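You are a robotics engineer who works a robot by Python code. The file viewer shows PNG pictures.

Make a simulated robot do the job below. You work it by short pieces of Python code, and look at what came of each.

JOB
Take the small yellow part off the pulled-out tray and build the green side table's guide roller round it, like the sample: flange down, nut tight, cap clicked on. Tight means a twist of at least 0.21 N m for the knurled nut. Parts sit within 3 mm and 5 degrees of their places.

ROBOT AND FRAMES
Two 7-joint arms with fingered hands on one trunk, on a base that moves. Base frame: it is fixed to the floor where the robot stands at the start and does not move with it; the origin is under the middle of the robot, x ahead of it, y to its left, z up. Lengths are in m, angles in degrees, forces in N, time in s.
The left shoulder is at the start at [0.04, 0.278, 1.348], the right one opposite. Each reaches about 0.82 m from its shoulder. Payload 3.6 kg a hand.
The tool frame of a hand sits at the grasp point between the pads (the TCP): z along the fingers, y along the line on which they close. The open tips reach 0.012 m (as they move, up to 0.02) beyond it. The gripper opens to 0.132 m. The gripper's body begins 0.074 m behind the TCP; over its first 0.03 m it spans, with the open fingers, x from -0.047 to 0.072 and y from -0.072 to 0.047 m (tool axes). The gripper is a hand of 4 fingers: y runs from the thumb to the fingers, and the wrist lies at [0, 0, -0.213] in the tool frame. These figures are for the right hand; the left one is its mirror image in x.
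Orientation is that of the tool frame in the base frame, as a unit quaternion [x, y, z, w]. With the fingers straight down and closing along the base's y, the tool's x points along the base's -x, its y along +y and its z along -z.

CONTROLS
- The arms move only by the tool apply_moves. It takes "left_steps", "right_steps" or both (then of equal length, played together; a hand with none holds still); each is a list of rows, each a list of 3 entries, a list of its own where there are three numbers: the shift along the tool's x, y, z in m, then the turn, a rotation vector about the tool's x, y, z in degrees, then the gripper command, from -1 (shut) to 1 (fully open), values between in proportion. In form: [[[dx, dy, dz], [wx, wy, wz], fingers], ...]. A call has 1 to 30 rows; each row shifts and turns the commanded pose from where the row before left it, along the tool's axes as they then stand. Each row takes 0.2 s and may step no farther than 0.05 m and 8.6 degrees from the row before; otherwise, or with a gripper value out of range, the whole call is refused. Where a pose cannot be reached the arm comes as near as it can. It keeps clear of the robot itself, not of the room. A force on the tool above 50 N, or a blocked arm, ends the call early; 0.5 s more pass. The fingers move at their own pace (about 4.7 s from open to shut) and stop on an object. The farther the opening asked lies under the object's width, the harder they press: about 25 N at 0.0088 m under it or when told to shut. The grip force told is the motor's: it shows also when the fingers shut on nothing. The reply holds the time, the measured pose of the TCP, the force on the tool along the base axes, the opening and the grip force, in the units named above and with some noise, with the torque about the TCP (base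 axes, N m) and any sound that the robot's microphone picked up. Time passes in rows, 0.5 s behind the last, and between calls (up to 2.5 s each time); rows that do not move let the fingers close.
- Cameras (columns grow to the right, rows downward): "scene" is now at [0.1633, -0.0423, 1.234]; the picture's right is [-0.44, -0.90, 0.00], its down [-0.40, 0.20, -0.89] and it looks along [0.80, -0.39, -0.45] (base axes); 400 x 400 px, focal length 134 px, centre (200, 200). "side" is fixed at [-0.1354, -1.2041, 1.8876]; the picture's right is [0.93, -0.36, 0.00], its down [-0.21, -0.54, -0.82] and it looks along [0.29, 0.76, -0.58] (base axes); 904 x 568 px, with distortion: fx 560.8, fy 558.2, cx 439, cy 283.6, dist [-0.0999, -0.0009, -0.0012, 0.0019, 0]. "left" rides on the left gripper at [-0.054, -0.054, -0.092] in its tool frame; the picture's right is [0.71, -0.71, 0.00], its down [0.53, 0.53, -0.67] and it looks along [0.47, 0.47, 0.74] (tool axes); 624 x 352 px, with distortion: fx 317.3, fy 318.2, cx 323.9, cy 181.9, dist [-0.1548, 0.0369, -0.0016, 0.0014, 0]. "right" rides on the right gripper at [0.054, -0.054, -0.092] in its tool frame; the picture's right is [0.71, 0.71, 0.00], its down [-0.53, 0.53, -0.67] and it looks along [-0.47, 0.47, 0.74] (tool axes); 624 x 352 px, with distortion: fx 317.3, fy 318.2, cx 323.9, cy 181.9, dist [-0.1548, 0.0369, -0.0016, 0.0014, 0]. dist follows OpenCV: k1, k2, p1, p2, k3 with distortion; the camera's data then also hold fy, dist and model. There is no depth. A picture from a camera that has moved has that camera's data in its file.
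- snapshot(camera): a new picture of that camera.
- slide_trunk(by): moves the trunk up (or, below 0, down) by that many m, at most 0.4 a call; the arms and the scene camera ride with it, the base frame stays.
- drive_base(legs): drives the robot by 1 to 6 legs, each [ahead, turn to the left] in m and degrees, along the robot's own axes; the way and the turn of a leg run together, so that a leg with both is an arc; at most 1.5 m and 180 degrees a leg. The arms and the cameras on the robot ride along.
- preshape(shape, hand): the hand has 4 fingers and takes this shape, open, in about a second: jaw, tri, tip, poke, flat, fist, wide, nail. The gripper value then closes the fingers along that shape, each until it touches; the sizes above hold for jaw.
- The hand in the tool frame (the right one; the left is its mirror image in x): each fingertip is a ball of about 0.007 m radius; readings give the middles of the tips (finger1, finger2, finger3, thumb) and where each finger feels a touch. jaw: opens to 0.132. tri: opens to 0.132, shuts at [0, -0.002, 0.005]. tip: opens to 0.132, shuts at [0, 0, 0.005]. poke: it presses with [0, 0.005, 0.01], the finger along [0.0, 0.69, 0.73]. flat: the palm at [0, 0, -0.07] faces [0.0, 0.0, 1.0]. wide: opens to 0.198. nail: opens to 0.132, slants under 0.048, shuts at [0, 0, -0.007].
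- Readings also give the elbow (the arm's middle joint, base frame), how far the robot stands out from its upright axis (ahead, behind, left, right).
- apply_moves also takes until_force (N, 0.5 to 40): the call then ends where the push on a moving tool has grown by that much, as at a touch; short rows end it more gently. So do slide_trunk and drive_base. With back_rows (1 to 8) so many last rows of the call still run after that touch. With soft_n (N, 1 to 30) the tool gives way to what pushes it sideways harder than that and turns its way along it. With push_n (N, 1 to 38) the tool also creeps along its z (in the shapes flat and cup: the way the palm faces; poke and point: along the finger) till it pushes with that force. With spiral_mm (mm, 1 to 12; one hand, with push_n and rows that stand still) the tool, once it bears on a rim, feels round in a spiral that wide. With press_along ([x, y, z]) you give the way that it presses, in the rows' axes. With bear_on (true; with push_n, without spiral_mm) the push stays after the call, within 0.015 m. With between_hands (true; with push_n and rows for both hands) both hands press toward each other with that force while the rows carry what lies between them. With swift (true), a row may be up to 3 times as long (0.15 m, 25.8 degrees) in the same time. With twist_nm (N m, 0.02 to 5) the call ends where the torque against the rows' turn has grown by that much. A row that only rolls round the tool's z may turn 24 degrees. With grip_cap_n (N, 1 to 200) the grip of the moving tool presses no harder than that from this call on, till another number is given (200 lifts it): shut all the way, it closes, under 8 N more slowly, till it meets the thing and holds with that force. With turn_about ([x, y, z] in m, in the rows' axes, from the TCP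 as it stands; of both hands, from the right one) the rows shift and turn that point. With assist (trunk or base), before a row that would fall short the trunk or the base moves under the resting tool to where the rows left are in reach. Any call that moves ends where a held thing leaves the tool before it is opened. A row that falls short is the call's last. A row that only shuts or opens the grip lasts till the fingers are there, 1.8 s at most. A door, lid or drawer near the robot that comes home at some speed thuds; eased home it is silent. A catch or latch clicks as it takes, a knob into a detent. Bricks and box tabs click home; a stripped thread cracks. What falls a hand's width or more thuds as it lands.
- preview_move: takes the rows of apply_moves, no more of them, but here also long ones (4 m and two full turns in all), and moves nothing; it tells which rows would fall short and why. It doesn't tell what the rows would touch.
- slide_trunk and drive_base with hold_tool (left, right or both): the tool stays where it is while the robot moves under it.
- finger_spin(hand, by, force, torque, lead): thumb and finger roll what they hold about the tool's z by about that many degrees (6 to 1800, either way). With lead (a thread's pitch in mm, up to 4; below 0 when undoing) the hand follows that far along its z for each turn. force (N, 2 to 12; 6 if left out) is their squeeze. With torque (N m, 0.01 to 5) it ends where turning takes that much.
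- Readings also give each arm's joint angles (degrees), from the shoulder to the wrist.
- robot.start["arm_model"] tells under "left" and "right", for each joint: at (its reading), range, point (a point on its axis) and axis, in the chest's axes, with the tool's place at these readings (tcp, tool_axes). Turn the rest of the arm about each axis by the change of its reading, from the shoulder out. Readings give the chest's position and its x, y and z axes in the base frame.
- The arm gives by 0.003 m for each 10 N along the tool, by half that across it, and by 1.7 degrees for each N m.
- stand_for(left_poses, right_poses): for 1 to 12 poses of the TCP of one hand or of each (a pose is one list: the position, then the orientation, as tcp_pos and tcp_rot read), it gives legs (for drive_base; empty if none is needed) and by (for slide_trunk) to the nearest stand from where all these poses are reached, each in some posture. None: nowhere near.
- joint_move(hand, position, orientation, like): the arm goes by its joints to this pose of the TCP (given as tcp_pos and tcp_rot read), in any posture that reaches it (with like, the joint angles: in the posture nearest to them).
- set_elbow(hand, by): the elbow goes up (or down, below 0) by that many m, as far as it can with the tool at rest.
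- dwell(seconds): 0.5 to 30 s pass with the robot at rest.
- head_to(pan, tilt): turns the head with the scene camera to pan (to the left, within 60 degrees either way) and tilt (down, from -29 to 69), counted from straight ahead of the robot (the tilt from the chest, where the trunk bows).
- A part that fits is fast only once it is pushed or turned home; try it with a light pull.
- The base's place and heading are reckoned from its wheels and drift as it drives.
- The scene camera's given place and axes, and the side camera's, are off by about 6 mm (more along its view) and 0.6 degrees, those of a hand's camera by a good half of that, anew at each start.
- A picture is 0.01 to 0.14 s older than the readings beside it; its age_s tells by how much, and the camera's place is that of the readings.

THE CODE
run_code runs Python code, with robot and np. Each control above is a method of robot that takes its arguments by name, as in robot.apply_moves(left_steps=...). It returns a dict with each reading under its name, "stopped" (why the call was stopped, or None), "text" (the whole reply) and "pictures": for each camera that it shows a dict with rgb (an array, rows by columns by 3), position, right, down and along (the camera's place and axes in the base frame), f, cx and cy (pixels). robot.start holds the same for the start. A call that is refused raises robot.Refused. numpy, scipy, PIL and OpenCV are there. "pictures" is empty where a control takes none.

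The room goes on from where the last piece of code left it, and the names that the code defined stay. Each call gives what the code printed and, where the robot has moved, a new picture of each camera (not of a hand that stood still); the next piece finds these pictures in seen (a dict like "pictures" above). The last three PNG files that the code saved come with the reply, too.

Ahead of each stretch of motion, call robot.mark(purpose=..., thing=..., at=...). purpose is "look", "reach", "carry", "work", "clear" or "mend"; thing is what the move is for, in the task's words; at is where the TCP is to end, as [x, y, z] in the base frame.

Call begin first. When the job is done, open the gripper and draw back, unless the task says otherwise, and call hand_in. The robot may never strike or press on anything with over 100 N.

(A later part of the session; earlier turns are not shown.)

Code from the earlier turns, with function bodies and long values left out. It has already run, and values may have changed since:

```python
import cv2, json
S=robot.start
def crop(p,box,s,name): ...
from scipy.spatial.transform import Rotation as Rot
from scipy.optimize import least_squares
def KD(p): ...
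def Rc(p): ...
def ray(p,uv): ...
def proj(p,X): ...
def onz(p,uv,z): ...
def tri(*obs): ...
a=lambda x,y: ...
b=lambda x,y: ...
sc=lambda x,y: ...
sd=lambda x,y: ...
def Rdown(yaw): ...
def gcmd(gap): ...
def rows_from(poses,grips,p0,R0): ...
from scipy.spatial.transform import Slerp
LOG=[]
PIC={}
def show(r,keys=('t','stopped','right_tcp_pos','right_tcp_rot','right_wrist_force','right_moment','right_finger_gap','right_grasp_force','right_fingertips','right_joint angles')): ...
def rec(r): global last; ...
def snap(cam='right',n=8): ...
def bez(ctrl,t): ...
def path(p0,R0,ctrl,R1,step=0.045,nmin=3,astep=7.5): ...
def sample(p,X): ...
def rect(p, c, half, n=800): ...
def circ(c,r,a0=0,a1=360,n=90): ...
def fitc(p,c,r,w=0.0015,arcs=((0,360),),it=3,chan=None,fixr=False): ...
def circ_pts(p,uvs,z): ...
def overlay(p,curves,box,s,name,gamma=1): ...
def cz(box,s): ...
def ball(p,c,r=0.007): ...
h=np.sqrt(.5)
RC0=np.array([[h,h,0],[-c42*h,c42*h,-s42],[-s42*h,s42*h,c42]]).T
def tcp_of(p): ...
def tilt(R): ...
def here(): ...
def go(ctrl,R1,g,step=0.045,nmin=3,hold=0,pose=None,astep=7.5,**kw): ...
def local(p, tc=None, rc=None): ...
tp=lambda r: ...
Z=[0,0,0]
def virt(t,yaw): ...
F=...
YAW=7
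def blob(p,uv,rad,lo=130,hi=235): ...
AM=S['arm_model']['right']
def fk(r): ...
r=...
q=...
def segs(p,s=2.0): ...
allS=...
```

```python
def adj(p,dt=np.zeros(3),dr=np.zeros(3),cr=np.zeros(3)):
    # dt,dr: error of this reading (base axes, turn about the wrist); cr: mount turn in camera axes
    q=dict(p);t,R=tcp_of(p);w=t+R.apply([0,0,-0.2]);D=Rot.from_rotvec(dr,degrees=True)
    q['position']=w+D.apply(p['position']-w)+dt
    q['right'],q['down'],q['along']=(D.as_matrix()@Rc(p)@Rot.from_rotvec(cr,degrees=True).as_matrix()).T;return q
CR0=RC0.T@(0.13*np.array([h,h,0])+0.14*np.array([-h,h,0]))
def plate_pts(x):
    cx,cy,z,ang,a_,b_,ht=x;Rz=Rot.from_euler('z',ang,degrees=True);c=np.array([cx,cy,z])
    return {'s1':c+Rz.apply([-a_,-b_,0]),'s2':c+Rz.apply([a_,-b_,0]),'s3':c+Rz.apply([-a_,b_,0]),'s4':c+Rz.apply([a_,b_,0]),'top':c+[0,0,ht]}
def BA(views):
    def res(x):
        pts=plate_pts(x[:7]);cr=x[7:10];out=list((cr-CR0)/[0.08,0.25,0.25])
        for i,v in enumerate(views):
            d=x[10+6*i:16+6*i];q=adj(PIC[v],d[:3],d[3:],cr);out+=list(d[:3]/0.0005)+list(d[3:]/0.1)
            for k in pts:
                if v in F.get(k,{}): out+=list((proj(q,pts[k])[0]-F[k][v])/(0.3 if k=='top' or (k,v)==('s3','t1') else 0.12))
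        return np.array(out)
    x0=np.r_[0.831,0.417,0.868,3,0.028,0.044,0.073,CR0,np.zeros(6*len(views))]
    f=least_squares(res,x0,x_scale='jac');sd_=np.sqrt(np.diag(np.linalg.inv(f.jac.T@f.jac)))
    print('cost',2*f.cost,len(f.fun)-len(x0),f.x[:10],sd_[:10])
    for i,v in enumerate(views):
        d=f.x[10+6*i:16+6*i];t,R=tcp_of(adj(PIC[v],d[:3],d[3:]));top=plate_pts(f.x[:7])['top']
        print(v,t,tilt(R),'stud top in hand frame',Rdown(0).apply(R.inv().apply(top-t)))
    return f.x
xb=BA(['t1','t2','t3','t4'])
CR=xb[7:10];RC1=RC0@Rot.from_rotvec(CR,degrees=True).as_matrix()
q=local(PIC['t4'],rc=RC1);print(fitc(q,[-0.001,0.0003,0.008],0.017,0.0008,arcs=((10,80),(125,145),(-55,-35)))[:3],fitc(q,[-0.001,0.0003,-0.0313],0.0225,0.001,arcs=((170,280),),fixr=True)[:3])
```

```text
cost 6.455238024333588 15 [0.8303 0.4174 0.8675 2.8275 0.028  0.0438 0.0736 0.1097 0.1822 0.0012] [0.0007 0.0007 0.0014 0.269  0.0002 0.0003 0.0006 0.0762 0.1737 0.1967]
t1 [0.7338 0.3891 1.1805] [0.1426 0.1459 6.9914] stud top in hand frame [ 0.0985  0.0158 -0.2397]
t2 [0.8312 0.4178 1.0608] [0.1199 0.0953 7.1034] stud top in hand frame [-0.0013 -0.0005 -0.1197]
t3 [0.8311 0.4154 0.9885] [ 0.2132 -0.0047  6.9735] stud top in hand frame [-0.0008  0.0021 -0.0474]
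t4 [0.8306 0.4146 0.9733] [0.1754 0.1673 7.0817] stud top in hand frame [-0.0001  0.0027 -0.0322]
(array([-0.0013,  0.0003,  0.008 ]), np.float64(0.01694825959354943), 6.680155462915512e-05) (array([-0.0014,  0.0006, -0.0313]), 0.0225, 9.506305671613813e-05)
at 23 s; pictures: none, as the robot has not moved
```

```python
r=rec(robot.apply_moves(right_steps=[[[-0.0007,0.0012,-0.0004],Z,-1],[[-0.0006,0.0012,0],Z,-1],[[0,0,0.002],Z,-1],[[0,0,0.003],Z,-1]]+[[[0,0,0.005],Z,-1]]*13+[[[0,0,0.002],Z,-1]]*6,until_force=7));show(r)
print(here()[0])
PIC['t5']=snap(n=16);crop(PIC['t5'],(200,20,450,240),4.5,'a.png')
```

```text
t: 28.3
right_tcp_pos: [0.832, 0.4171, 0.8983]
right_tcp_rot: [-0.061, 0.998, 0.001, 0.002]
right_wrist_force: [-1.1, -0.5, -0.8]
right_moment: [-0.05, -0.03, -0.03]
right_finger_gap: 0.0297
right_grasp_force: 20.0
right_shape: jaw
right_fingertips: [[0.021, -0.0002, 0.0047], [0.0, 0.0193, 0.0037], [-0.0201, 0.0004, 0.0059], [0.0005, -0.0213, 0.0047]]
right_touch: [[0.0182, 0.0, 0.005], [-0.0001, 0.0163, 0.0043], [-0.0167, -0.0002, 0.004], [0.0, -0.0167, 0.005]]
right_joint angles: [63.7, 64.1, -99.4, 92.1, 82.4, -50.0, 14.3]
right_elbow: [0.8827, 0.2025, 1.3003]
right joints allow a turn about the tool's z of: [160.0, -180.0]
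trunk travel left (down, up): [-0.607, 0.068]
robot x, y, heading: [0.3175, 0.1752, 67.0]
stands out: [0.478, 0.252, 0.569, 0.586]
chest position: [0.3187, 0.1748, 1.3288]
stopped in row 22 (right hand): the force on the tool changed by as much as was asked; the commanded pose now lies on the row's line, as far along as the tool got
[0.8313 0.4167 0.899 ]
at 28 s; pictures: scene, right, side, a.png
```

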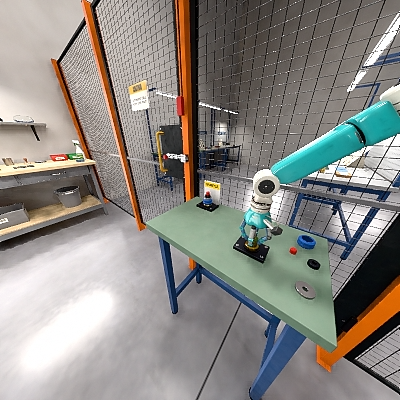

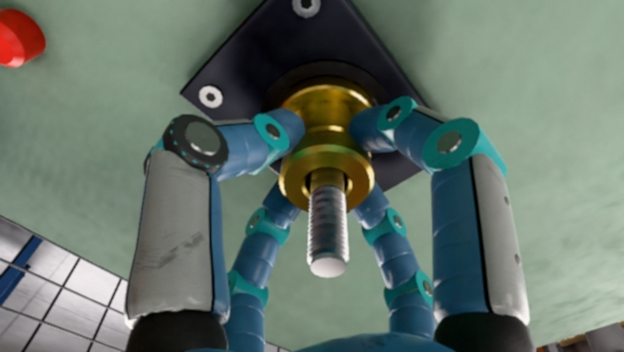

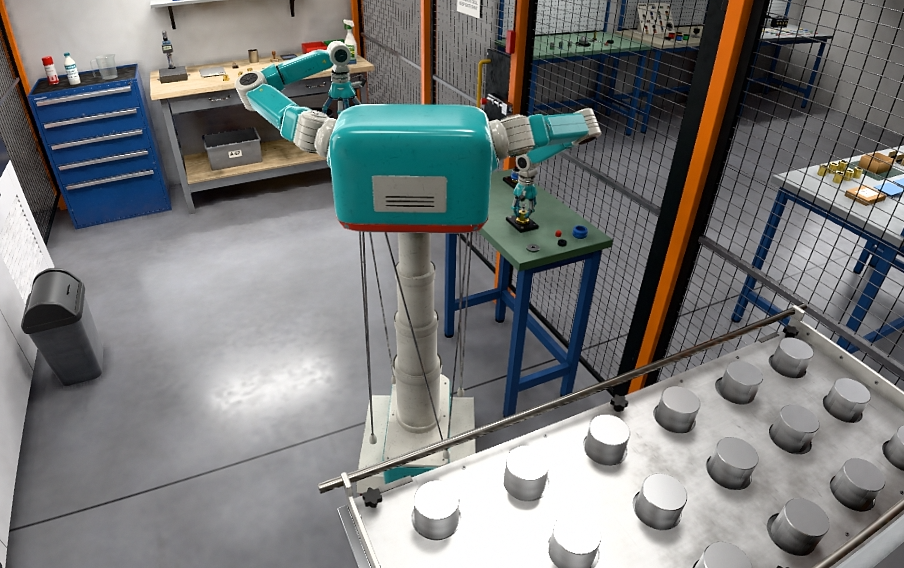

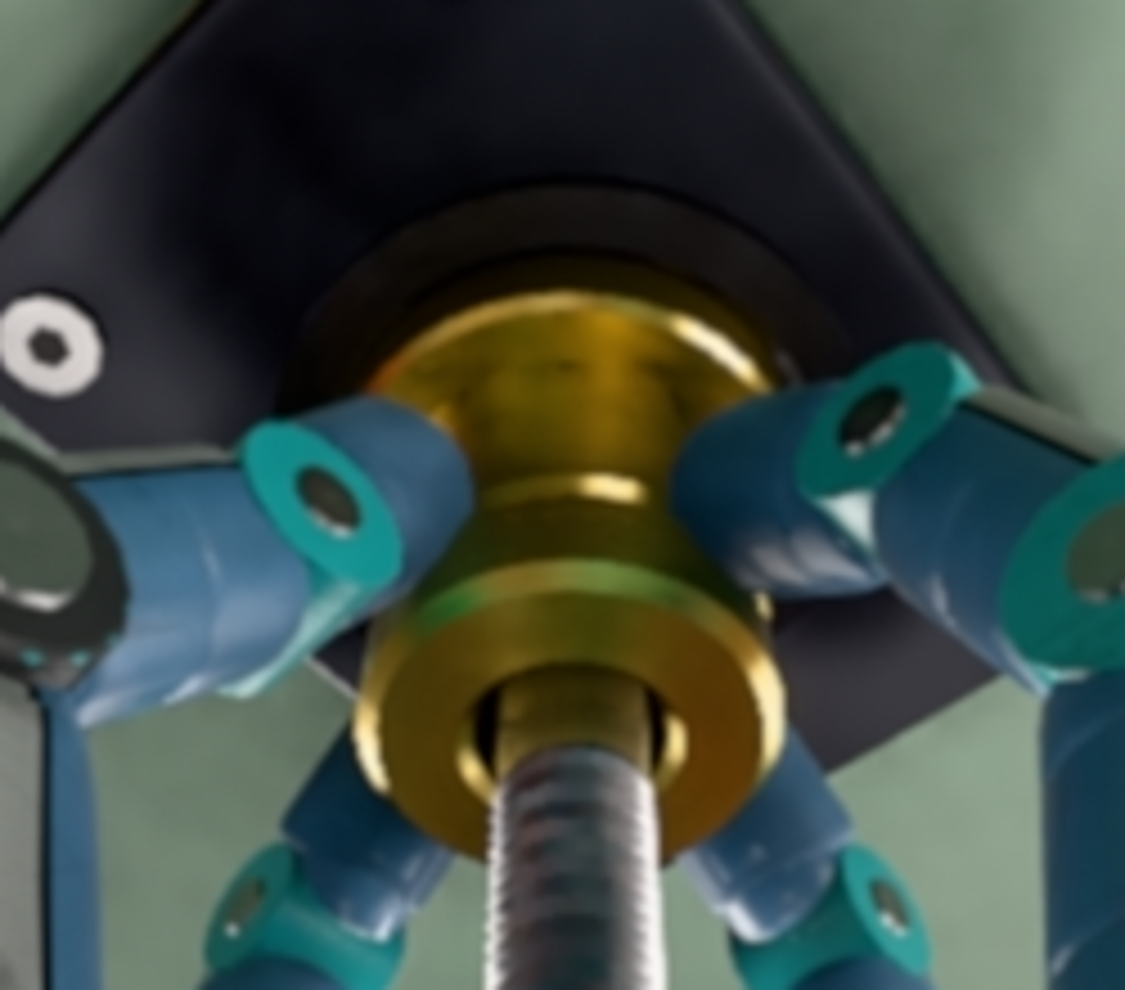

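```python
crop(PIC['t5'],(290,160,370,290),8,'a.png')
F['s2']['t5']=blob(PIC['t5'],(210.5,96.5),15,lo=90,hi=180)
q=local(PIC['t5'],rc=RC1)
for z in [0.039,0.041,0.043]:
    c=onz(q,(327.5,266),z);print(fitc(q,c,0.0055,0.001,arcs=((-45,135),))[:3])
xb=BA(['t1','t2','t3','t4','t5'])
CR=xb[7:10];RC1=RC0@Rot.from_rotvec(CR,degrees=True).as_matrix()
AD={v:adj(PIC[v],xb[10+6*i:13+6*i],xb[13+6*i:16+6*i],CR) for i,v in enumerate(['t1','t2','t3','t4','t5'])}
for z in [0.88,0.885,0.89]:
    for k,ar in [('t1',((0,360),)),('t2',((-60,150),)),('t3',((90,210),))]:
        print(k,fitc(AD[k],onz(AD['t1'],F['roller']['t1'],z),0.0175,0.003,arcs=ar)[:3])
crop(PIC['t3'],(0,0,150,100),8,'b.png');crop(PIC['t2'],(20,0,140,60),10,'c.png')
```

```text
(array([0.0032, 0.0051, 0.039 ]), np.float64(0.005280310378619979), 3.5464466038556946e-05)
(array([0.001 , 0.0029, 0.041 ]), np.float64(0.00507734712982665), 3.446345210002125e-05)
(array([-0.0011,  0.0007,  0.043 ]), np.float64(0.0048797484251988325), 3.407773914777725e-05)
cost 6.522813795300064 17 [0.8303 0.4173 0.8677 2.8229 0.028  0.0438 0.0736 0.1078 0.1778 0.0006] [0.0007 0.0006 0.0013 0.2684 0.0002 0.0003 0.0006 0.0747 0.1716 0.1967]
t1 [0.7339 0.3891 1.1805] [0.1462 0.1464 6.9907] stud top in hand frame [ 0.0985  0.0157 -0.2396]
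t2 [0.8312 0.4178 1.0608] [0.1225 0.0946 7.1044] stud top in hand frame [-0.0013 -0.0006 -0.1196]
t3 [0.8311 0.4154 0.9885] [ 0.2173 -0.0055  6.974 ] stud top in hand frame [-0.0008  0.002  -0.0473]
t4 [0.8307 0.4146 0.9733] [0.1795 0.1665 7.0821] stud top in hand frame [-0.0001  0.0027 -0.0321]
t5 [0.8312 0.4167 0.899 ] [0.1844 0.0622 7.0495] stud top in hand frame [-0.0007  0.0007  0.0423]
t1 (array([0.989 , 0.2678, 0.88  ]), np.float64(0.017016828782099574), 0.00018936738727597102)
t2 (array([0.9888, 0.2679, 0.88  ]), np.float64(0.017165996535200838), 9.920344937040283e-05)
t3 (array([0.9902, 0.2671, 0.88  ]), np.float64(0.017924807420773944), 1.5173619824599902e-05)
t1 (array([0.9852, 0.2686, 0.885 ]), np.float64(0.016795980098295304), 0.00019194518215545457)
t2 (array([0.985 , 0.2695, 0.885 ]), np.float64(0.016847490268378014), 9.970487979240467e-05)
t3 (array([0.985 , 0.2693, 0.885 ]), np.float64(0.01743146632319737), 9.753233145091272e-06)
t1 (array([0.9813, 0.2694, 0.89  ]), np.float64(0.016583905014996913), 0.0001930005945199216)
t2 (array([0.9813, 0.2712, 0.89  ]), np.float64(0.016536739047477492), 9.91279973381453e-05)
t3 (array([0.9798, 0.2715, 0.89  ]), np.float64(0.01700363912288788), 1.3297902478948131e-05)
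at 28 s; pictures: a.png, b.png, c.png
```

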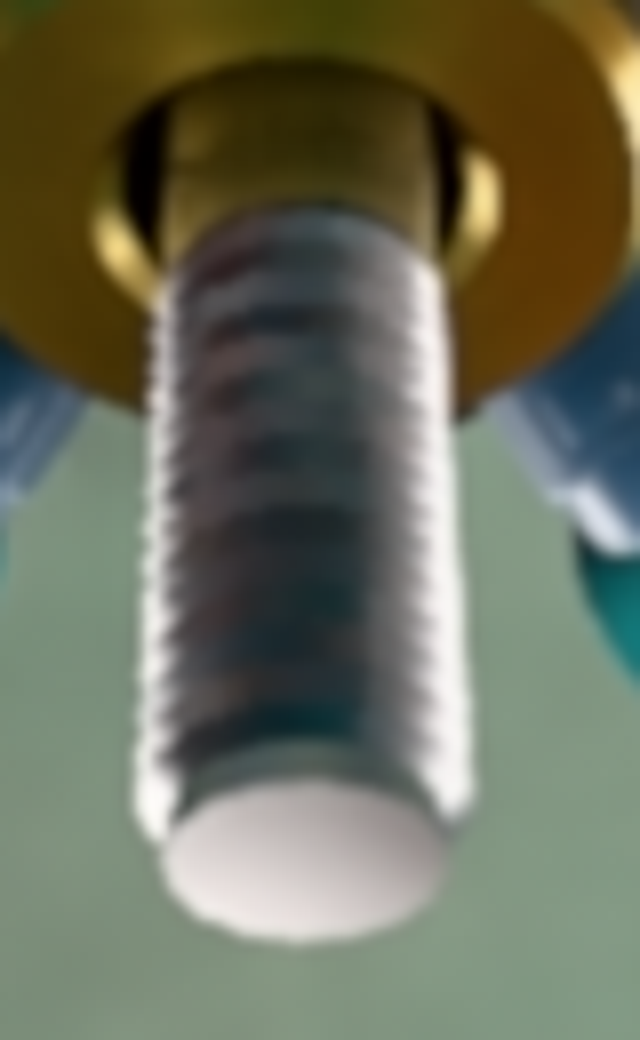

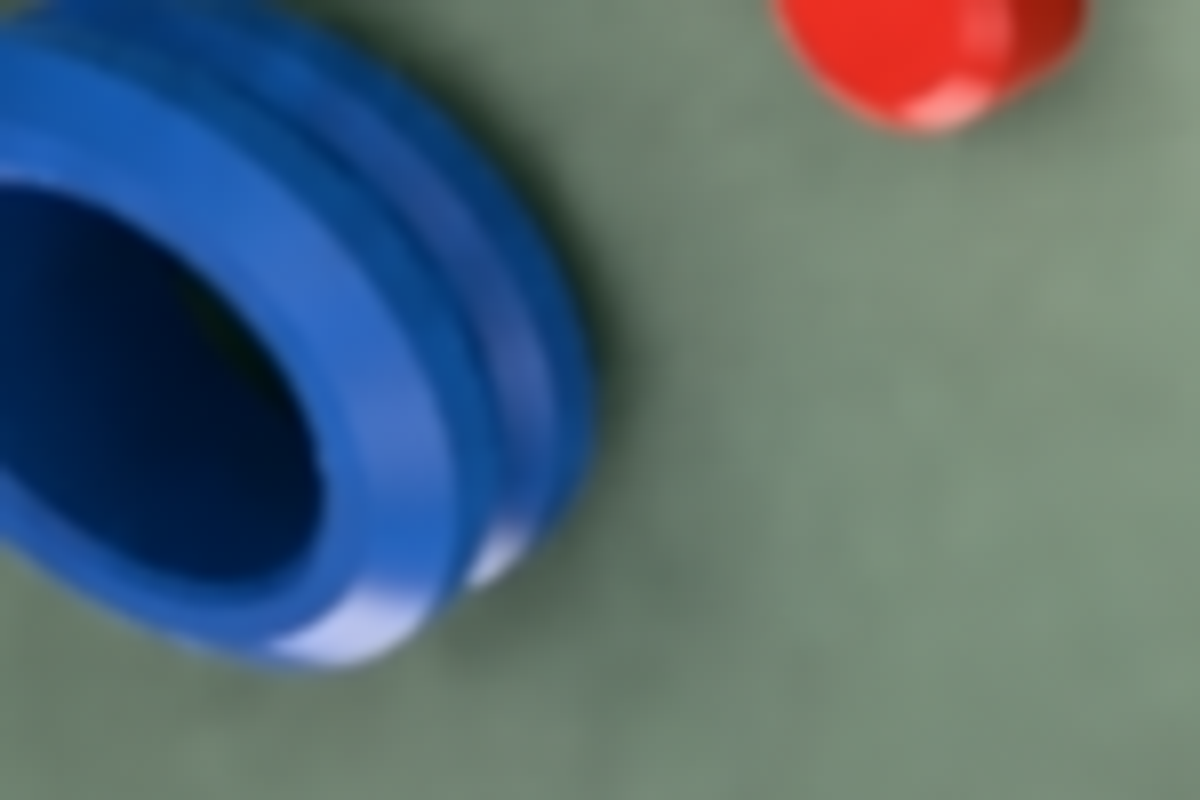

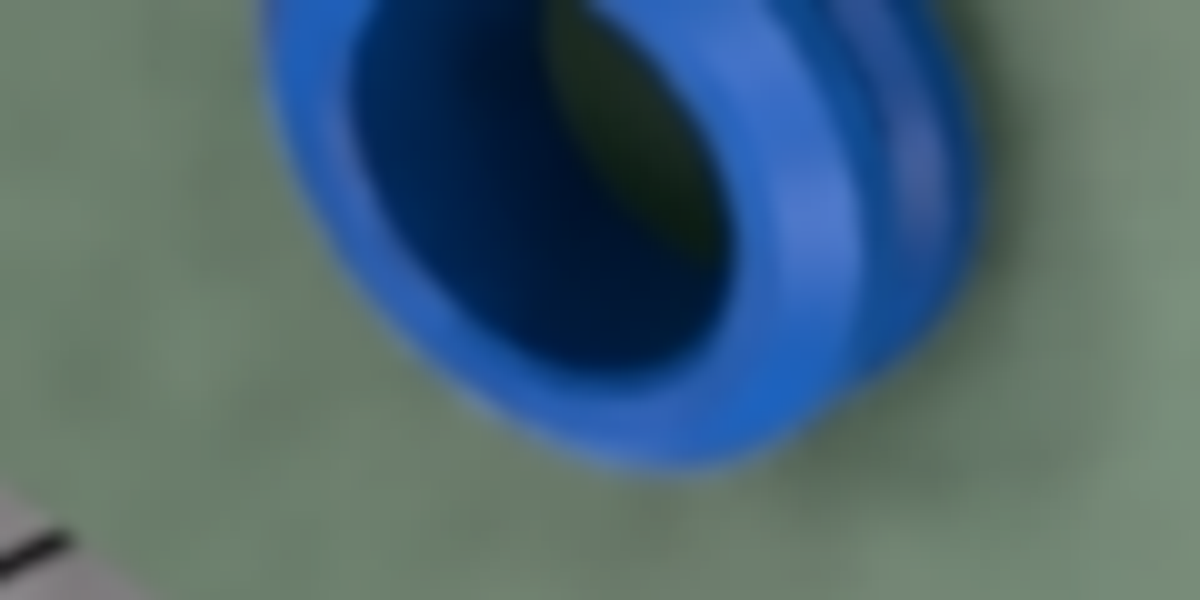

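```python
STUD=np.array([0.8303,0.4173,0.9413]);AX=np.array([0.8314,0.4170])  # TCP place (camera-derived) with the stud on the hand's axis
def release(gap1,gap2,ctrl,R1=None,step=0.03):
    p,R=here();ps=path(p,R,ctrl,R if R1 is None else R1,step)
    rows=[[Z,Z,gcmd(gap1)]]+rows_from(ps,[gcmd(gap2)]*len(ps),p,R)
    r=rec(robot.apply_moves(right_steps=rows));show(r);print(here()[0])
robot.mark(purpose='clear',thing='small yellow part',at=[0.834,0.414,0.972])
release(0.042,0.076,[(0.8314,0.417,0.95),(0.834,0.414,0.972)])
PIC['u1']=snap(n=16)
robot.mark(purpose='reach',thing='blue roller',at=[0.987,0.2686,0.876])
go([(0.93,0.32,0.985),(0.987,0.2686,0.975),(0.987,0.2686,0.905)],Rdown(YAW),gcmd(0.076),step=0.04)
PIC['r1']=snap(n=16);crop(PIC['u1'],(220,0,430,160),5,'a.png');crop(PIC['r1'],(220,50,430,210),5,'b.png')
```

```text
t: 30.6
right_tcp_pos: [0.8358, 0.4142, 0.9702]
right_tcp_rot: [-0.061, 0.998, 0.0, -0.001]
right_wrist_force: [-0.8, 0.1, -0.5]
right_moment: [0.01, 0.03, 0.02]
right_finger_gap: 0.0756
right_grasp_force: 0.0
right_shape: jaw
right_fingertips: [[0.0434, 0.0004, 0.0042], [0.0014, 0.0435, 0.0048], [-0.0446, -0.0005, 0.0056], [0.0001, -0.0454, 0.0049]]
right_joint angles: [69.3, 72.1, -96.3, 100.7, 86.4, -57.2, 13.6]
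right_elbow: [0.894, 0.1771, 1.3455]
right joints allow a turn about the tool's z of: [160.0, -180.0]
trunk travel left (down, up): [-0.607, 0.068]
robot x, y, heading: [0.3175, 0.1753, 67.0]
stands out: [0.487, 0.258, 0.569, 0.605]
chest position: [0.3189, 0.1751, 1.3289]
[0.8348 0.4139 0.9713]
t: 33.0
right_tcp_pos: [0.9877, 0.2673, 0.9046]
right_tcp_rot: [-0.061, 0.998, 0.003, 0.001]
right_wrist_force: [0.0, 0.8, 0.4]
right_moment: [0.02, 0.02, 0.01]
right_finger_gap: 0.0756
right_grasp_force: 0.0
right_shape: jaw
right_fingertips: [[0.0434, 0.0004, 0.0042], [0.0014, 0.0435, 0.0048], [-0.0446, -0.0005, 0.0056], [0.0001, -0.0454, 0.0049]]
right_joint angles: [51.8, 84.5, -98.1, 84.4, 100.2, -41.1, -23.6]
right_elbow: [0.902, 0.087, 1.3302]
right joints allow a turn about the tool's z of: [210.0, -150.0]
trunk travel left (down, up): [-0.607, 0.068]
robot x, y, heading: [0.3175, 0.1752, 67.0]
stands out: [0.457, 0.259, 0.569, 0.649]
chest position: [0.3181, 0.1748, 1.3311]
rows 10 cam tcp [0.9856 0.2685 0.9041] [0.1395 0.1655 6.9424]
at 33 s; pictures: scene, right, side, a.png, b.png
```

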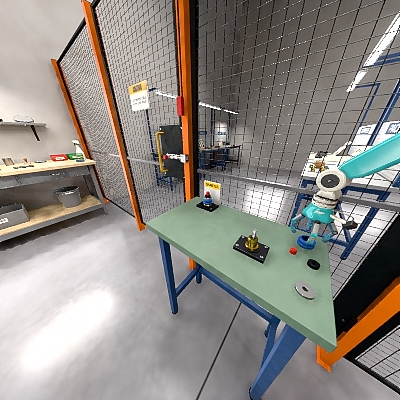

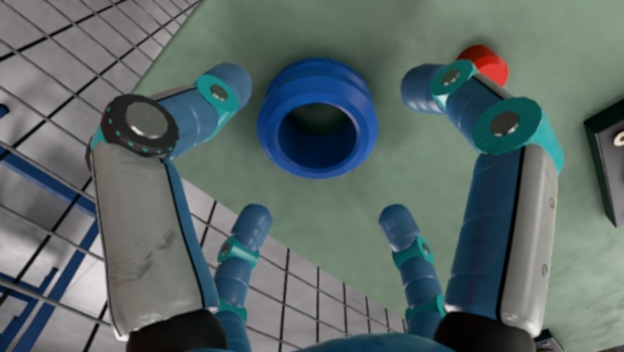

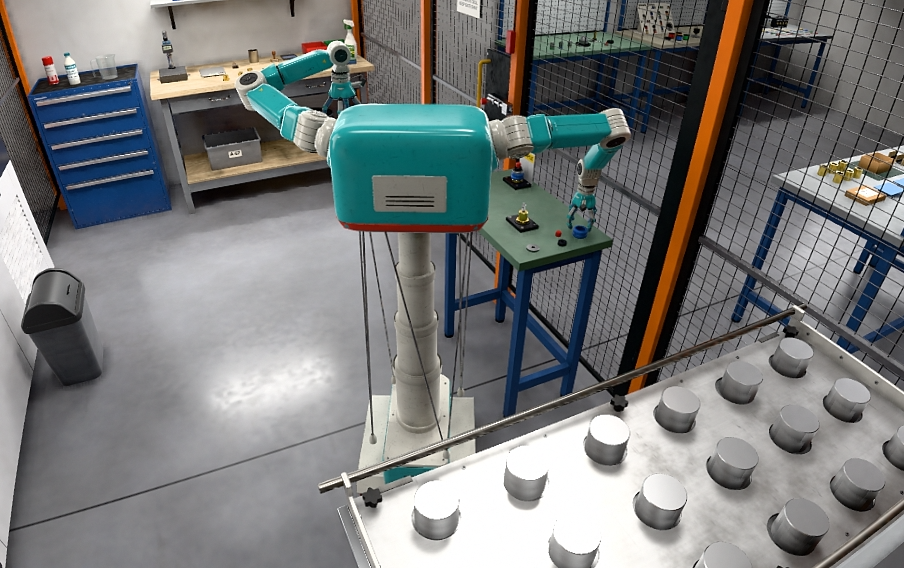

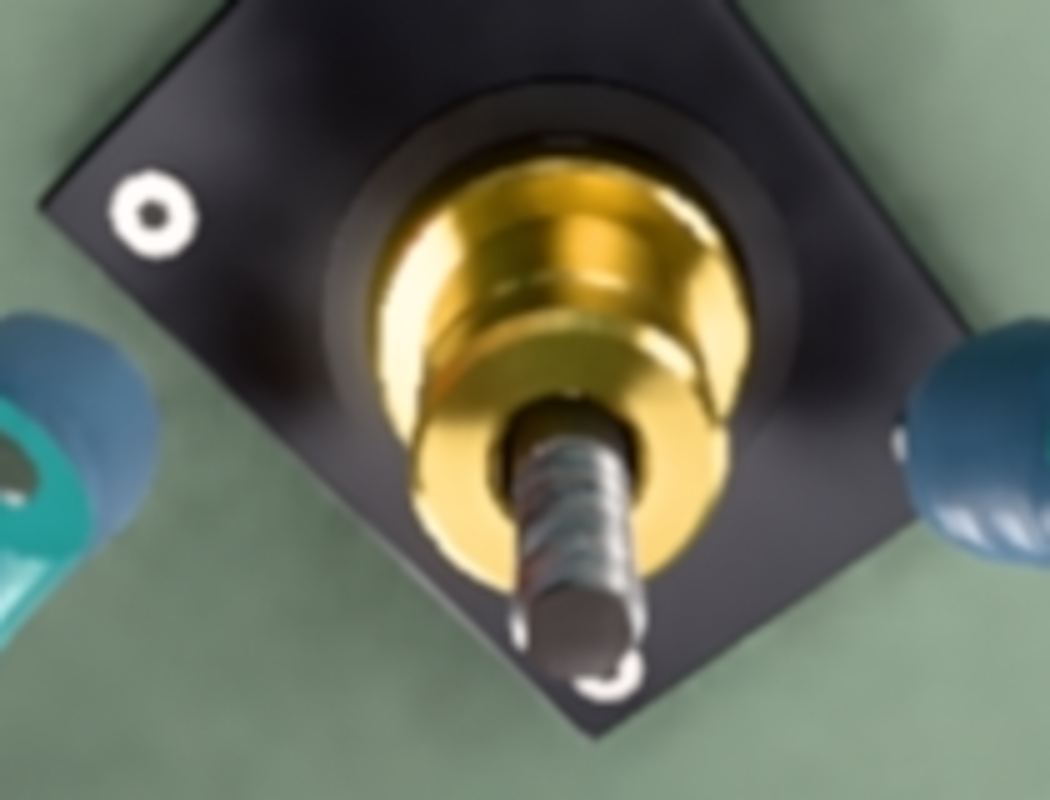

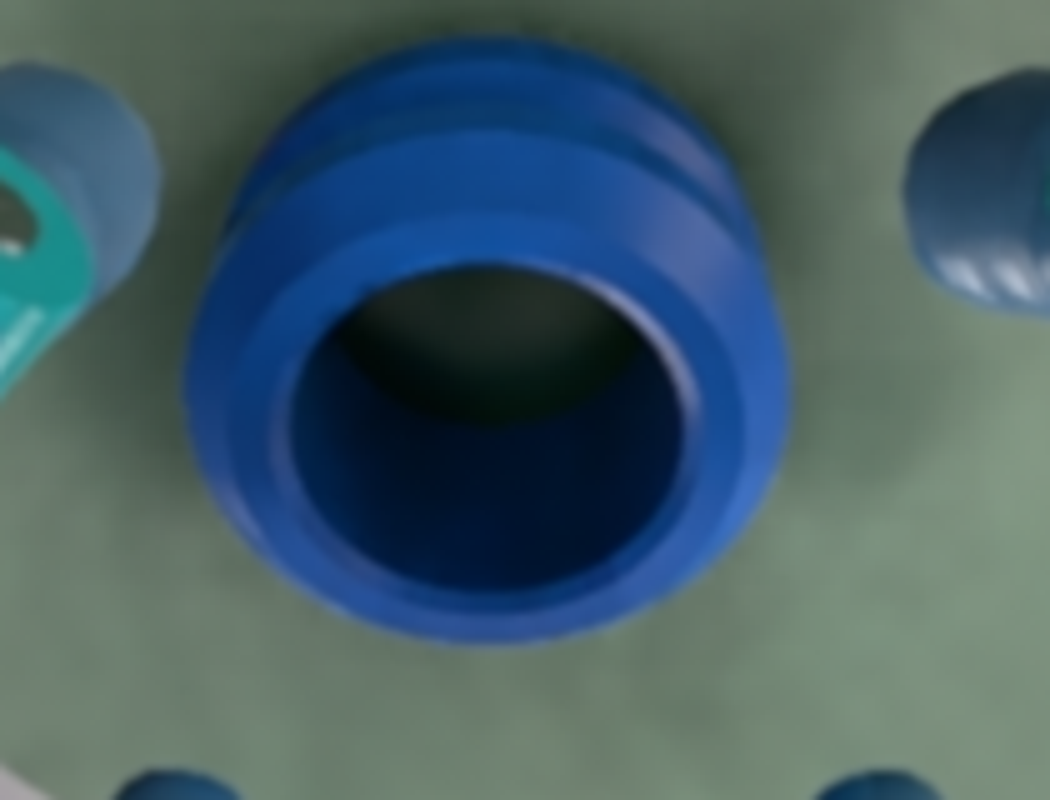

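```python
AD['r1']=adj(PIC['r1'],cr=CR);AD['u1']=adj(PIC['u1'],cr=CR)
B5=cz((220,50),5)
bore=[B5(*x) for x in [(290,430),(488,262),(686,430),(488,592)]]
for z in [0.878,0.881,0.884]:
    c,rr=circ_pts(AD['r1'],bore,z);print(fitc(AD['r1'],c,rr,0.0008)[:3])
c=fitc(AD['r1'],*circ_pts(AD['r1'],bore,0.883),0.0008)[0]
W=lambda z,r,c=c:circ([c[0],c[1],z],r)
overlay(AD['r1'],[W(0.883,0.0171),W(0.8845,0.0222),W(0.879,0.027),W(0.860,0.027),W(0.856,0.0171)],(220,50,430,210),5,'a.png',gamma=0.7)
overlay(AD['t3'],[W(0.883,0.0171),W(0.8845,0.0222),W(0.879,0.027),W(0.860,0.027),W(0.856,0.0171)],(0,0,150,100),8,'b.png',gamma=0.7)
print(fitc(AD['u1'],[0.8303,0.4173,0.907],0.017,0.0012,arcs=((-60,20),(85,160)))[:3])
```

```text
(array([0.9898, 0.2694, 0.878 ]), np.float64(0.0175252468721066), 2.6460182224130602e-05)
(array([0.9885, 0.2678, 0.881 ]), np.float64(0.01707944555521205), 2.640329698559013e-05)
(array([0.9872, 0.2663, 0.884 ]), np.float64(0.01663273092546471), 2.6348289791937665e-05)
(array([0.8299, 0.4159, 0.907 ]), np.float64(0.017280737471392082), 0.00027635184912820285)
at 33 s; pictures: a.png, b.png
```

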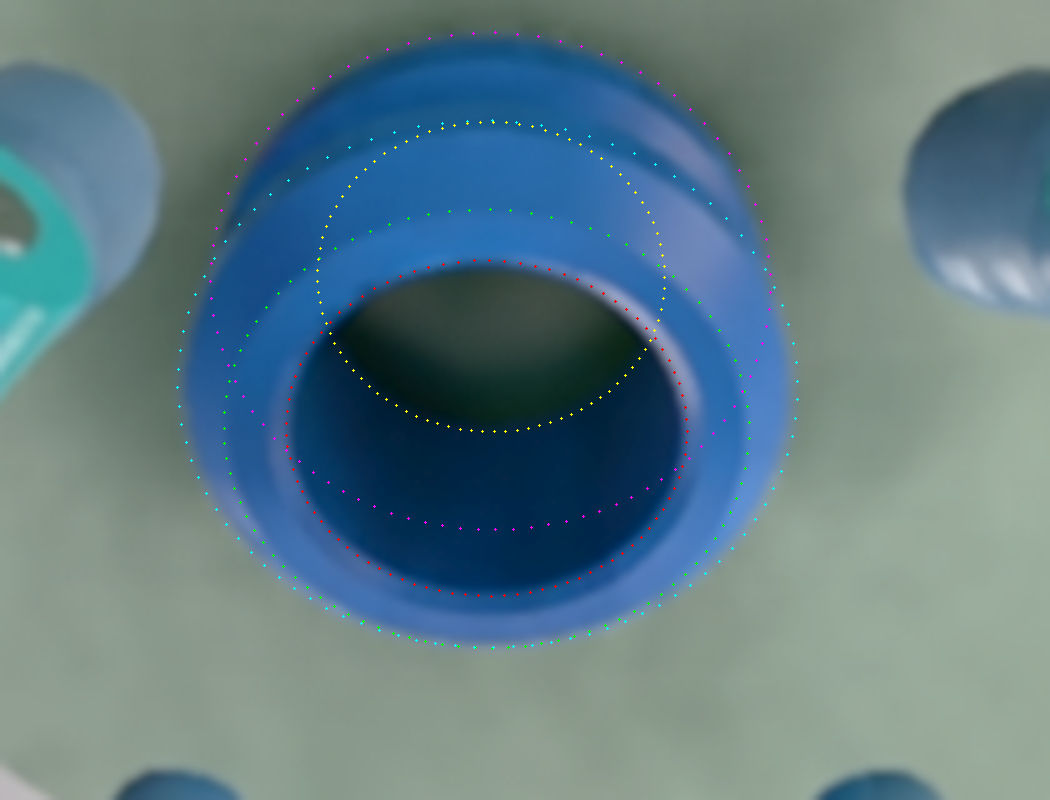

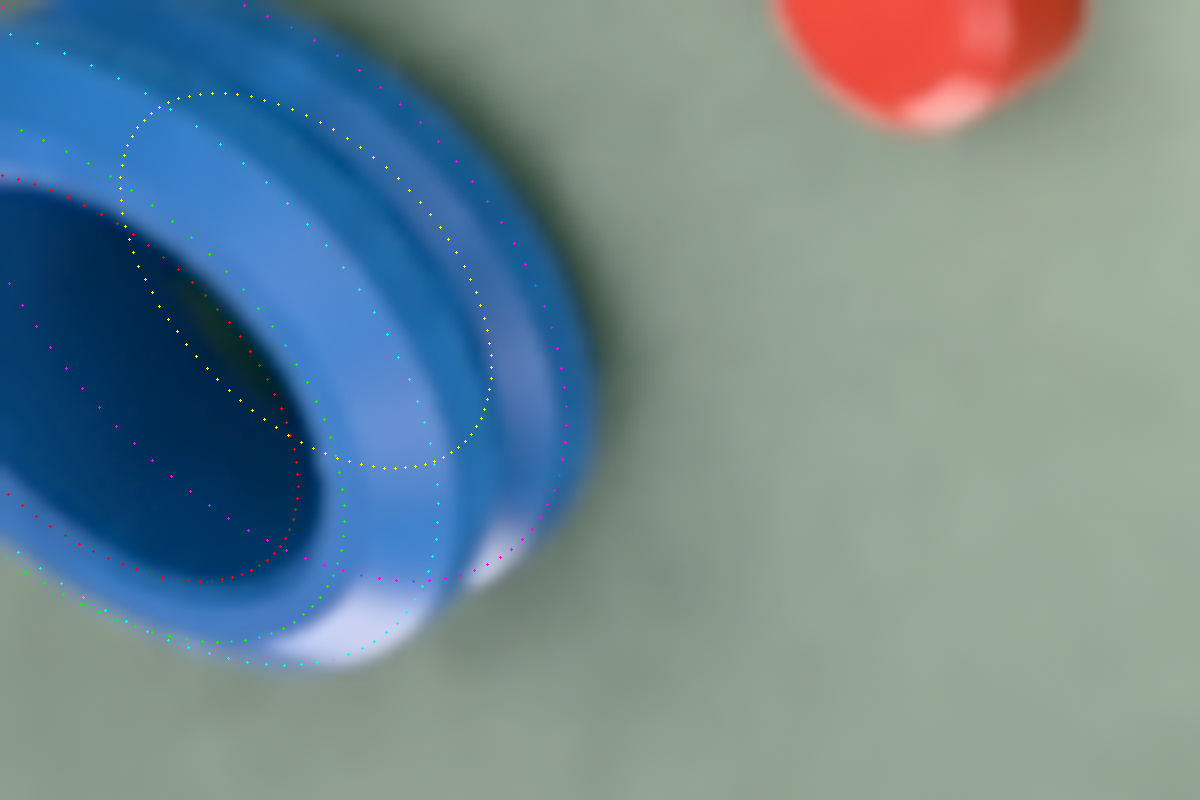

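```python
p,R=here();ps=path(p,R,[(0.9897,0.268,0.893),(0.9897,0.268,0.8728)],Rdown(YAW),0.014,nmin=4)
rows=rows_from(ps,[gcmd(0.064)]*len(ps),p,R)+[[Z,Z,gcmd(0.064)],[Z,Z,-1]]+[[Z,Z,-1]]*3
r=rec(robot.apply_moves(right_steps=rows,grip_cap_n=16));show(r);print(here()[0])
PIC['r2']=snap(n=16);crop(PIC['r2'],(215,80,435,250),5,'a.png')
```

```text
t: 35.9
right_tcp_pos: [0.9902, 0.267, 0.871]
right_tcp_rot: [-0.061, 0.998, 0.002, 0.002]
right_wrist_force: [0.3, -0.4, 0.0]
right_mean force: [-0.05, 0.11, -0.1]
right_moment: [0.01, 0.04, 0.02]
right_finger_gap: 0.0492
right_grasp_force: 16.2
right_shape: jaw
right_fingertips: [[0.0308, -0.0007, 0.0047], [-0.0006, 0.0306, 0.0055], [-0.0304, 0.0001, 0.0048], [-0.0011, -0.0297, 0.0049]]
right_touch: [[0.0265, -0.0003, 0.0047], [-0.0001, 0.0268, 0.0047], [-0.0267, 0.0, 0.0054], [0.0001, -0.0258, 0.0055]]
right_joint angles: [50.4, 79.8, -100.4, 78.4, 103.2, -37.8, -26.7]
right_elbow: [0.9025, 0.1065, 1.3107]
right joints allow a turn about the tool's z of: [220.0, -140.0]
trunk travel left (down, up): [-0.607, 0.068]
robot x, y, heading: [0.3175, 0.1753, 67.0]
stands out: [0.457, 0.259, 0.569, 0.647]
chest position: [0.3174, 0.1748, 1.33]
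[0.9911 0.2685 0.8724]
at 36 s; pictures: scene, right, side, a.png
```

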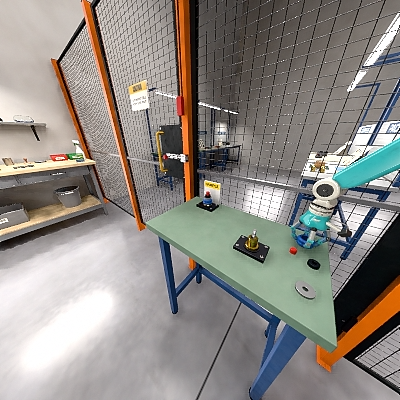

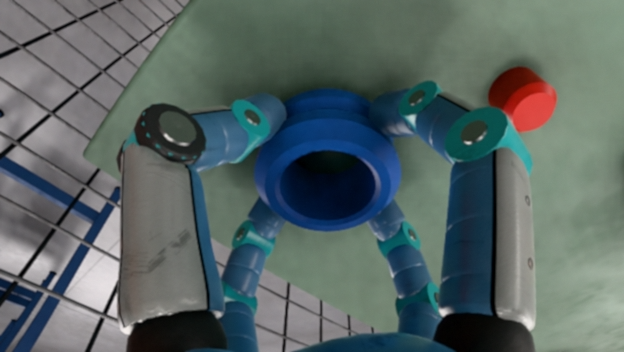

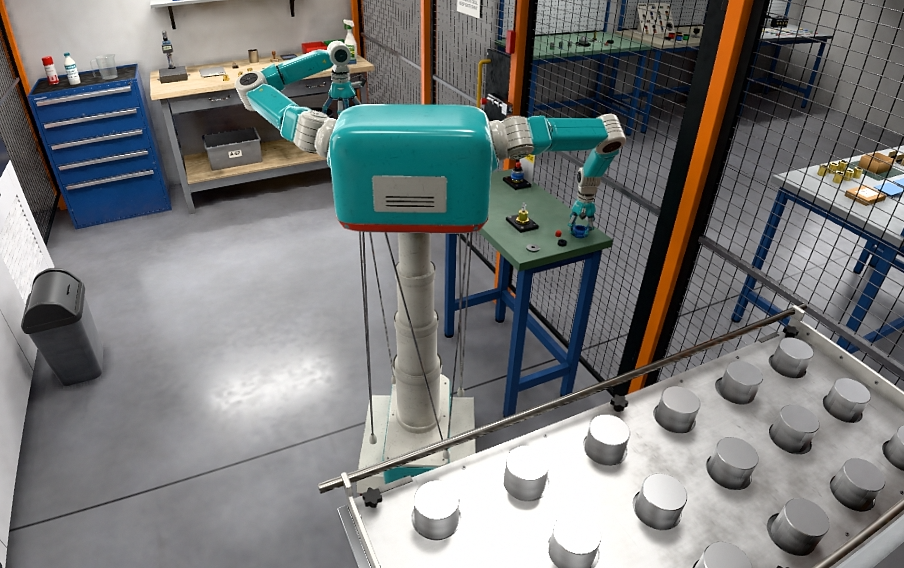

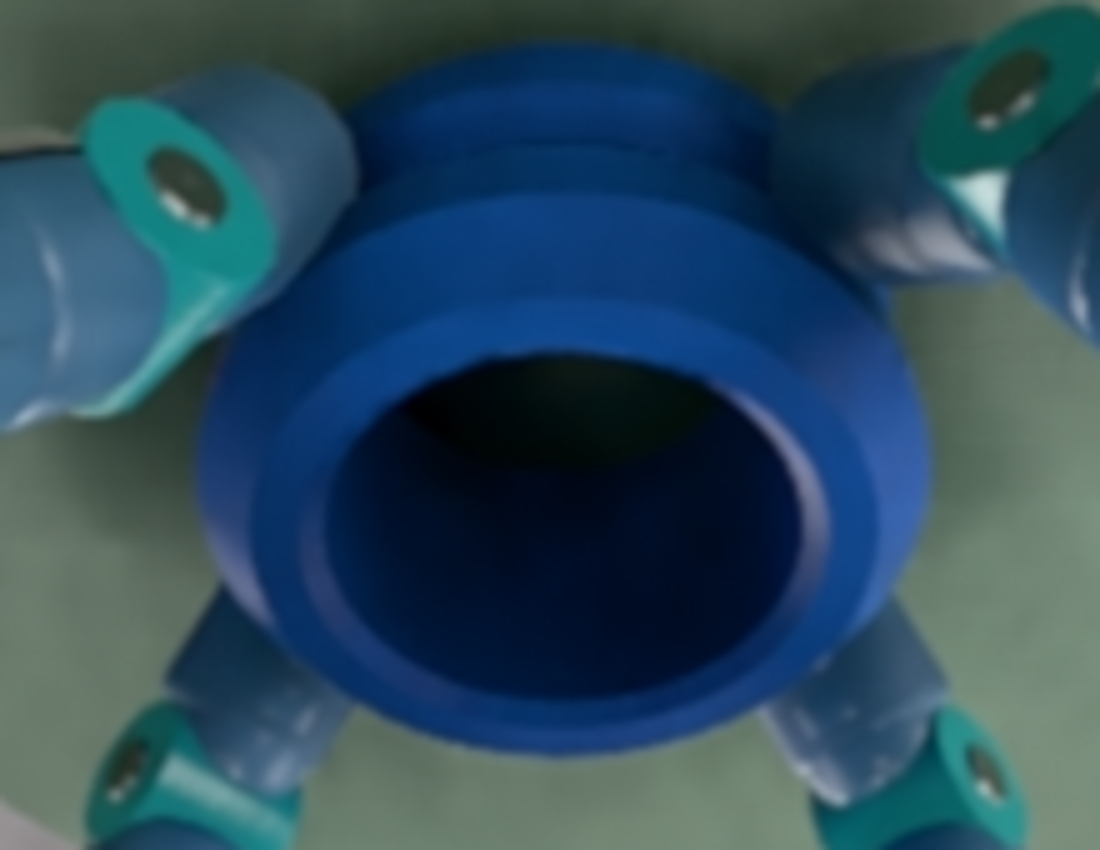

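```python
robot.mark(purpose='carry',thing='blue roller',at=[0.8312,0.4168,0.893])
def arc_to(dst,ztop,zend,g,yaw=None,step=0.04,dry=False,lift=0.6):
    p,R=here();R1=Rdown(YAW if yaw is None else yaw);d=np.array([dst[0],dst[1],0.])
    c=[np.r_[p[:2],p[2]+(ztop-p[2])*lift+0.02],np.r_[p[:2]*0.8+d[:2]*0.2,ztop+0.04],d+[0,0,ztop+0.045],d+[0,0,ztop+0.015],d+[0,0,ztop]]
    C=np.array([bez([p]+c,t) for t in np.linspace(0,1,400)]+[d+[0,0,z] for z in np.linspace(ztop,zend,50)[1:]])
    s=np.r_[0,np.cumsum(np.linalg.norm(np.diff(C,axis=0),axis=1))];L=s[-1];n=4
    while True:
        k=np.arange(n)+.5;w=np.minimum(1,np.minimum(k/3.5,(n-k)/6));w/=w.sum()
        if w.max()*L<=step:break
        n+=1
    u=np.clip(np.cumsum(w),0,1);sl=Slerp([0,1],Rot.concatenate([R,R1]))
    ps=[(np.array([np.interp(x*L,s,C[:,j]) for j in range(3)]),sl(min(1,x*L/s[399]))) for x in u]
    if dry: print(np.array([q for q,_ in ps]));return
    rows=rows_from(ps,[g]*n,p,R);pv=robot.preview_move(right_steps=rows);assert 'every row is in reach' in pv['text'],pv['text']
    r=rec(robot.apply_moves(right_steps=rows));show(r);t,R=here();print(t,tilt(R))
arc_to((0.8318,0.4172),0.972,0.932,-1,dry=True)
arc_to((0.8318,0.4172),0.972,0.932,-1)
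PIC['r3']=snap(n=16);crop(PIC['r3'],(205,20,445,250),4.5,'a.png')
```

```text
[[0.9911 0.2686 0.8776]
 [0.9901 0.2695 0.8932]
 [0.9853 0.274  0.9183]
 [0.971  0.2873 0.9488]
 [0.9501 0.3068 0.9713]
 [0.9259 0.3294 0.9862]
 [0.9    0.3535 0.995 ]
 [0.8735 0.3783 0.9981]
 [0.8493 0.4009 0.9945]
 [0.8329 0.4162 0.9804]
 [0.8318 0.4172 0.9593]
 [0.8318 0.4172 0.9442]
 [0.8318 0.4172 0.935 ]
 [0.8318 0.4172 0.932 ]]
t: 39.3
right_tcp_pos: [0.8323, 0.4181, 0.933]
right_tcp_rot: [-0.061, 0.998, -0.001, -0.001]
right_wrist_force: [0.2, -0.2, -1.0]
right_moment: [0.01, 0.03, 0.01]
right_finger_gap: 0.0492
right_grasp_force: 15.5
right_shape: jaw
right_fingertips: [[0.0308, -0.0007, 0.0047], [-0.0006, 0.0306, 0.0055], [-0.0304, 0.0001, 0.0048], [-0.0011, -0.0297, 0.0049]]
right_touch: [[0.0274, -0.0006, 0.0045], [0.0001, 0.0268, 0.0053], [-0.0268, 0.0002, 0.0046], [-0.0003, -0.026, 0.0053]]
right_joint angles: [66.7, 67.5, -98.5, 96.1, 84.6, -53.2, 13.9]
right_elbow: [0.8869, 0.1942, 1.3231]
right joints allow a turn about the tool's z of: [160.0, -180.0]
trunk travel left (down, up): [-0.607, 0.068]
robot x, y, heading: [0.3175, 0.1753, 67.0]
stands out: [0.484, 0.258, 0.569, 0.594]
chest position: [0.3182, 0.1762, 1.3306]
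[0.8314 0.4169 0.9325] [-0.1609 -0.1762  6.9418]
at 39 s; pictures: scene, right, side, a.png
```

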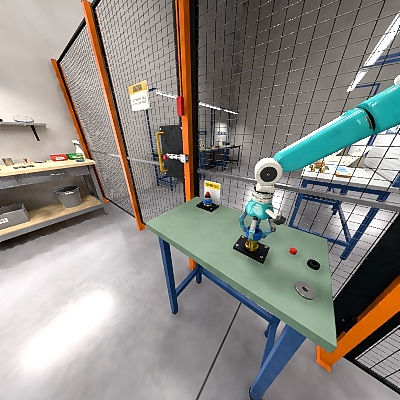

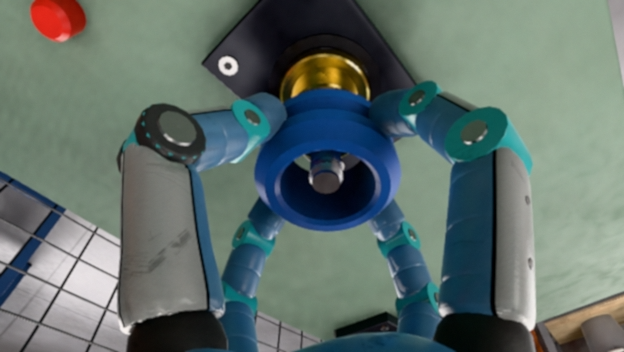

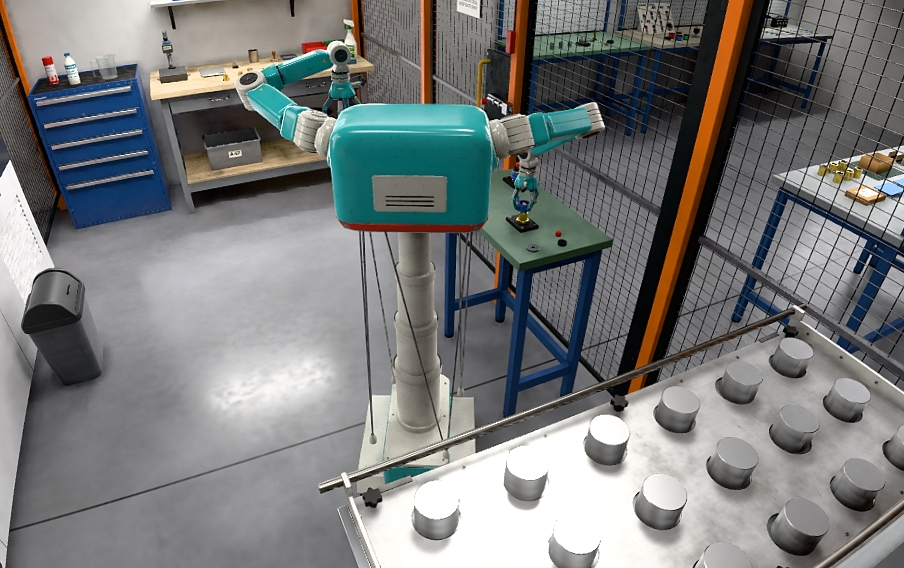

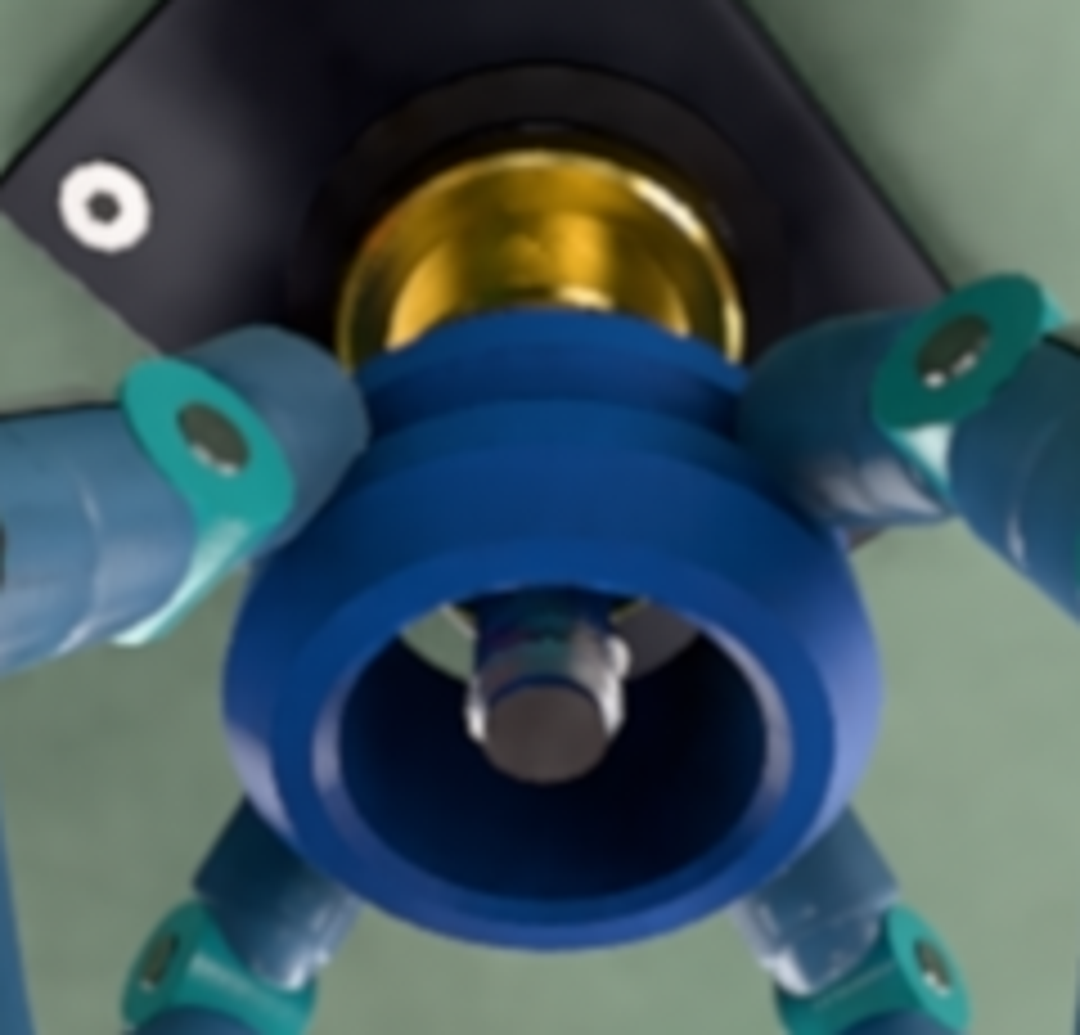

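```python
q=local(PIC['r3'],rc=RC1);B6=cz((205,20),4.5)
for z in [0.003,0.005,0.007]:
    c,rr=circ_pts(q,[B6(*x) for x in [(222,690),(884,690),(552,441)]],z);print('outer',fitc(q,c,rr,0.0007,arcs=((125,150),(200,250),(-60,-35)))[:3])
for z in [0.007,0.009,0.011]:
    c,rr=circ_pts(q,[B6(*x) for x in [(340,740),(766,740),(552,899)]],z);print('bore',fitc(q,c,rr,0.0006,arcs=((-60,150),))[:3])
for z in [0.0078,0.0088,0.0098]:
    print('stud',fitc(q,onz(q,B6(545,733),z),0.005,0.0007,arcs=((-20,110),(200,250)))[:3])
q5=local(PIC['t5'],rc=RC1)
print('t5 groove/flange',onz(q5,(326.5,20+298/4.5-.5),-0.024),onz(q5,F['s2']['t5'],0.8677-0.899))
F['s2']['r3']=blob(PIC['r3'],B6(104,207),13)
print('r3',onz(q,B6(541,158),-0.024-0.0335),onz(q,F['s2']['r3'],0.8677-0.9325))
print('flange',fitc(q,[-0.001,0,-0.0585],0.0225,0.0012,arcs=((130,320),),chan=[-1,-1,0])[:3])
print('flange5',fitc(q5,[-0.001,0,-0.025],0.0225,0.0012,arcs=((175,275),),chan=[-1,-1,0])[:3])
```

```text
outer (array([0.0014, 0.0037, 0.003 ]), np.float64(0.02755392964355571), 6.908982057170915e-05)
outer (array([0.0002, 0.0024, 0.005 ]), np.float64(0.02693677676728954), 6.493453100972144e-05)
outer (array([-0.0011,  0.0011,  0.007 ]), np.float64(0.026316021604478577), 6.521822455709744e-05)
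bore (array([0.0009, 0.0032, 0.007 ]), np.float64(0.01749454511888971), 3.7789404551138994e-05)
bore (array([-0.0004,  0.0018,  0.009 ]), np.float64(0.017083801865530466), 3.883364812871069e-05)
bore (array([-0.0016,  0.0005,  0.011 ]), np.float64(0.01667112129389644), 3.746709047669668e-05)
stud (array([-0.0009,  0.0004,  0.0078]), np.float64(0.005171551952180887), 2.6781094541615882e-05)
stud (array([-0.0016, -0.0002,  0.0088]), np.float64(0.005107121503738496), 2.533071986089968e-05)
stud (array([-0.0022, -0.0008,  0.0098]), np.float64(0.005047592446079316), 2.496216762690965e-05)
t5 groove/flange [-0.017 -0.015 -0.024] [ 0.0237 -0.0451 -0.0313]
r3 [-0.0169 -0.0157 -0.0575] [ 0.0235 -0.0457 -0.0648]
flange (array([-0.0006,  0.0004, -0.0585]), np.float64(0.023259706259295947), 4.1109534633333375e-05)
flange5 (array([-0.0004,  0.0014, -0.025 ]), np.float64(0.02337147874689346), 4.1439553275660415e-05)
at 39 s; pictures: none, as the robot has not moved
```

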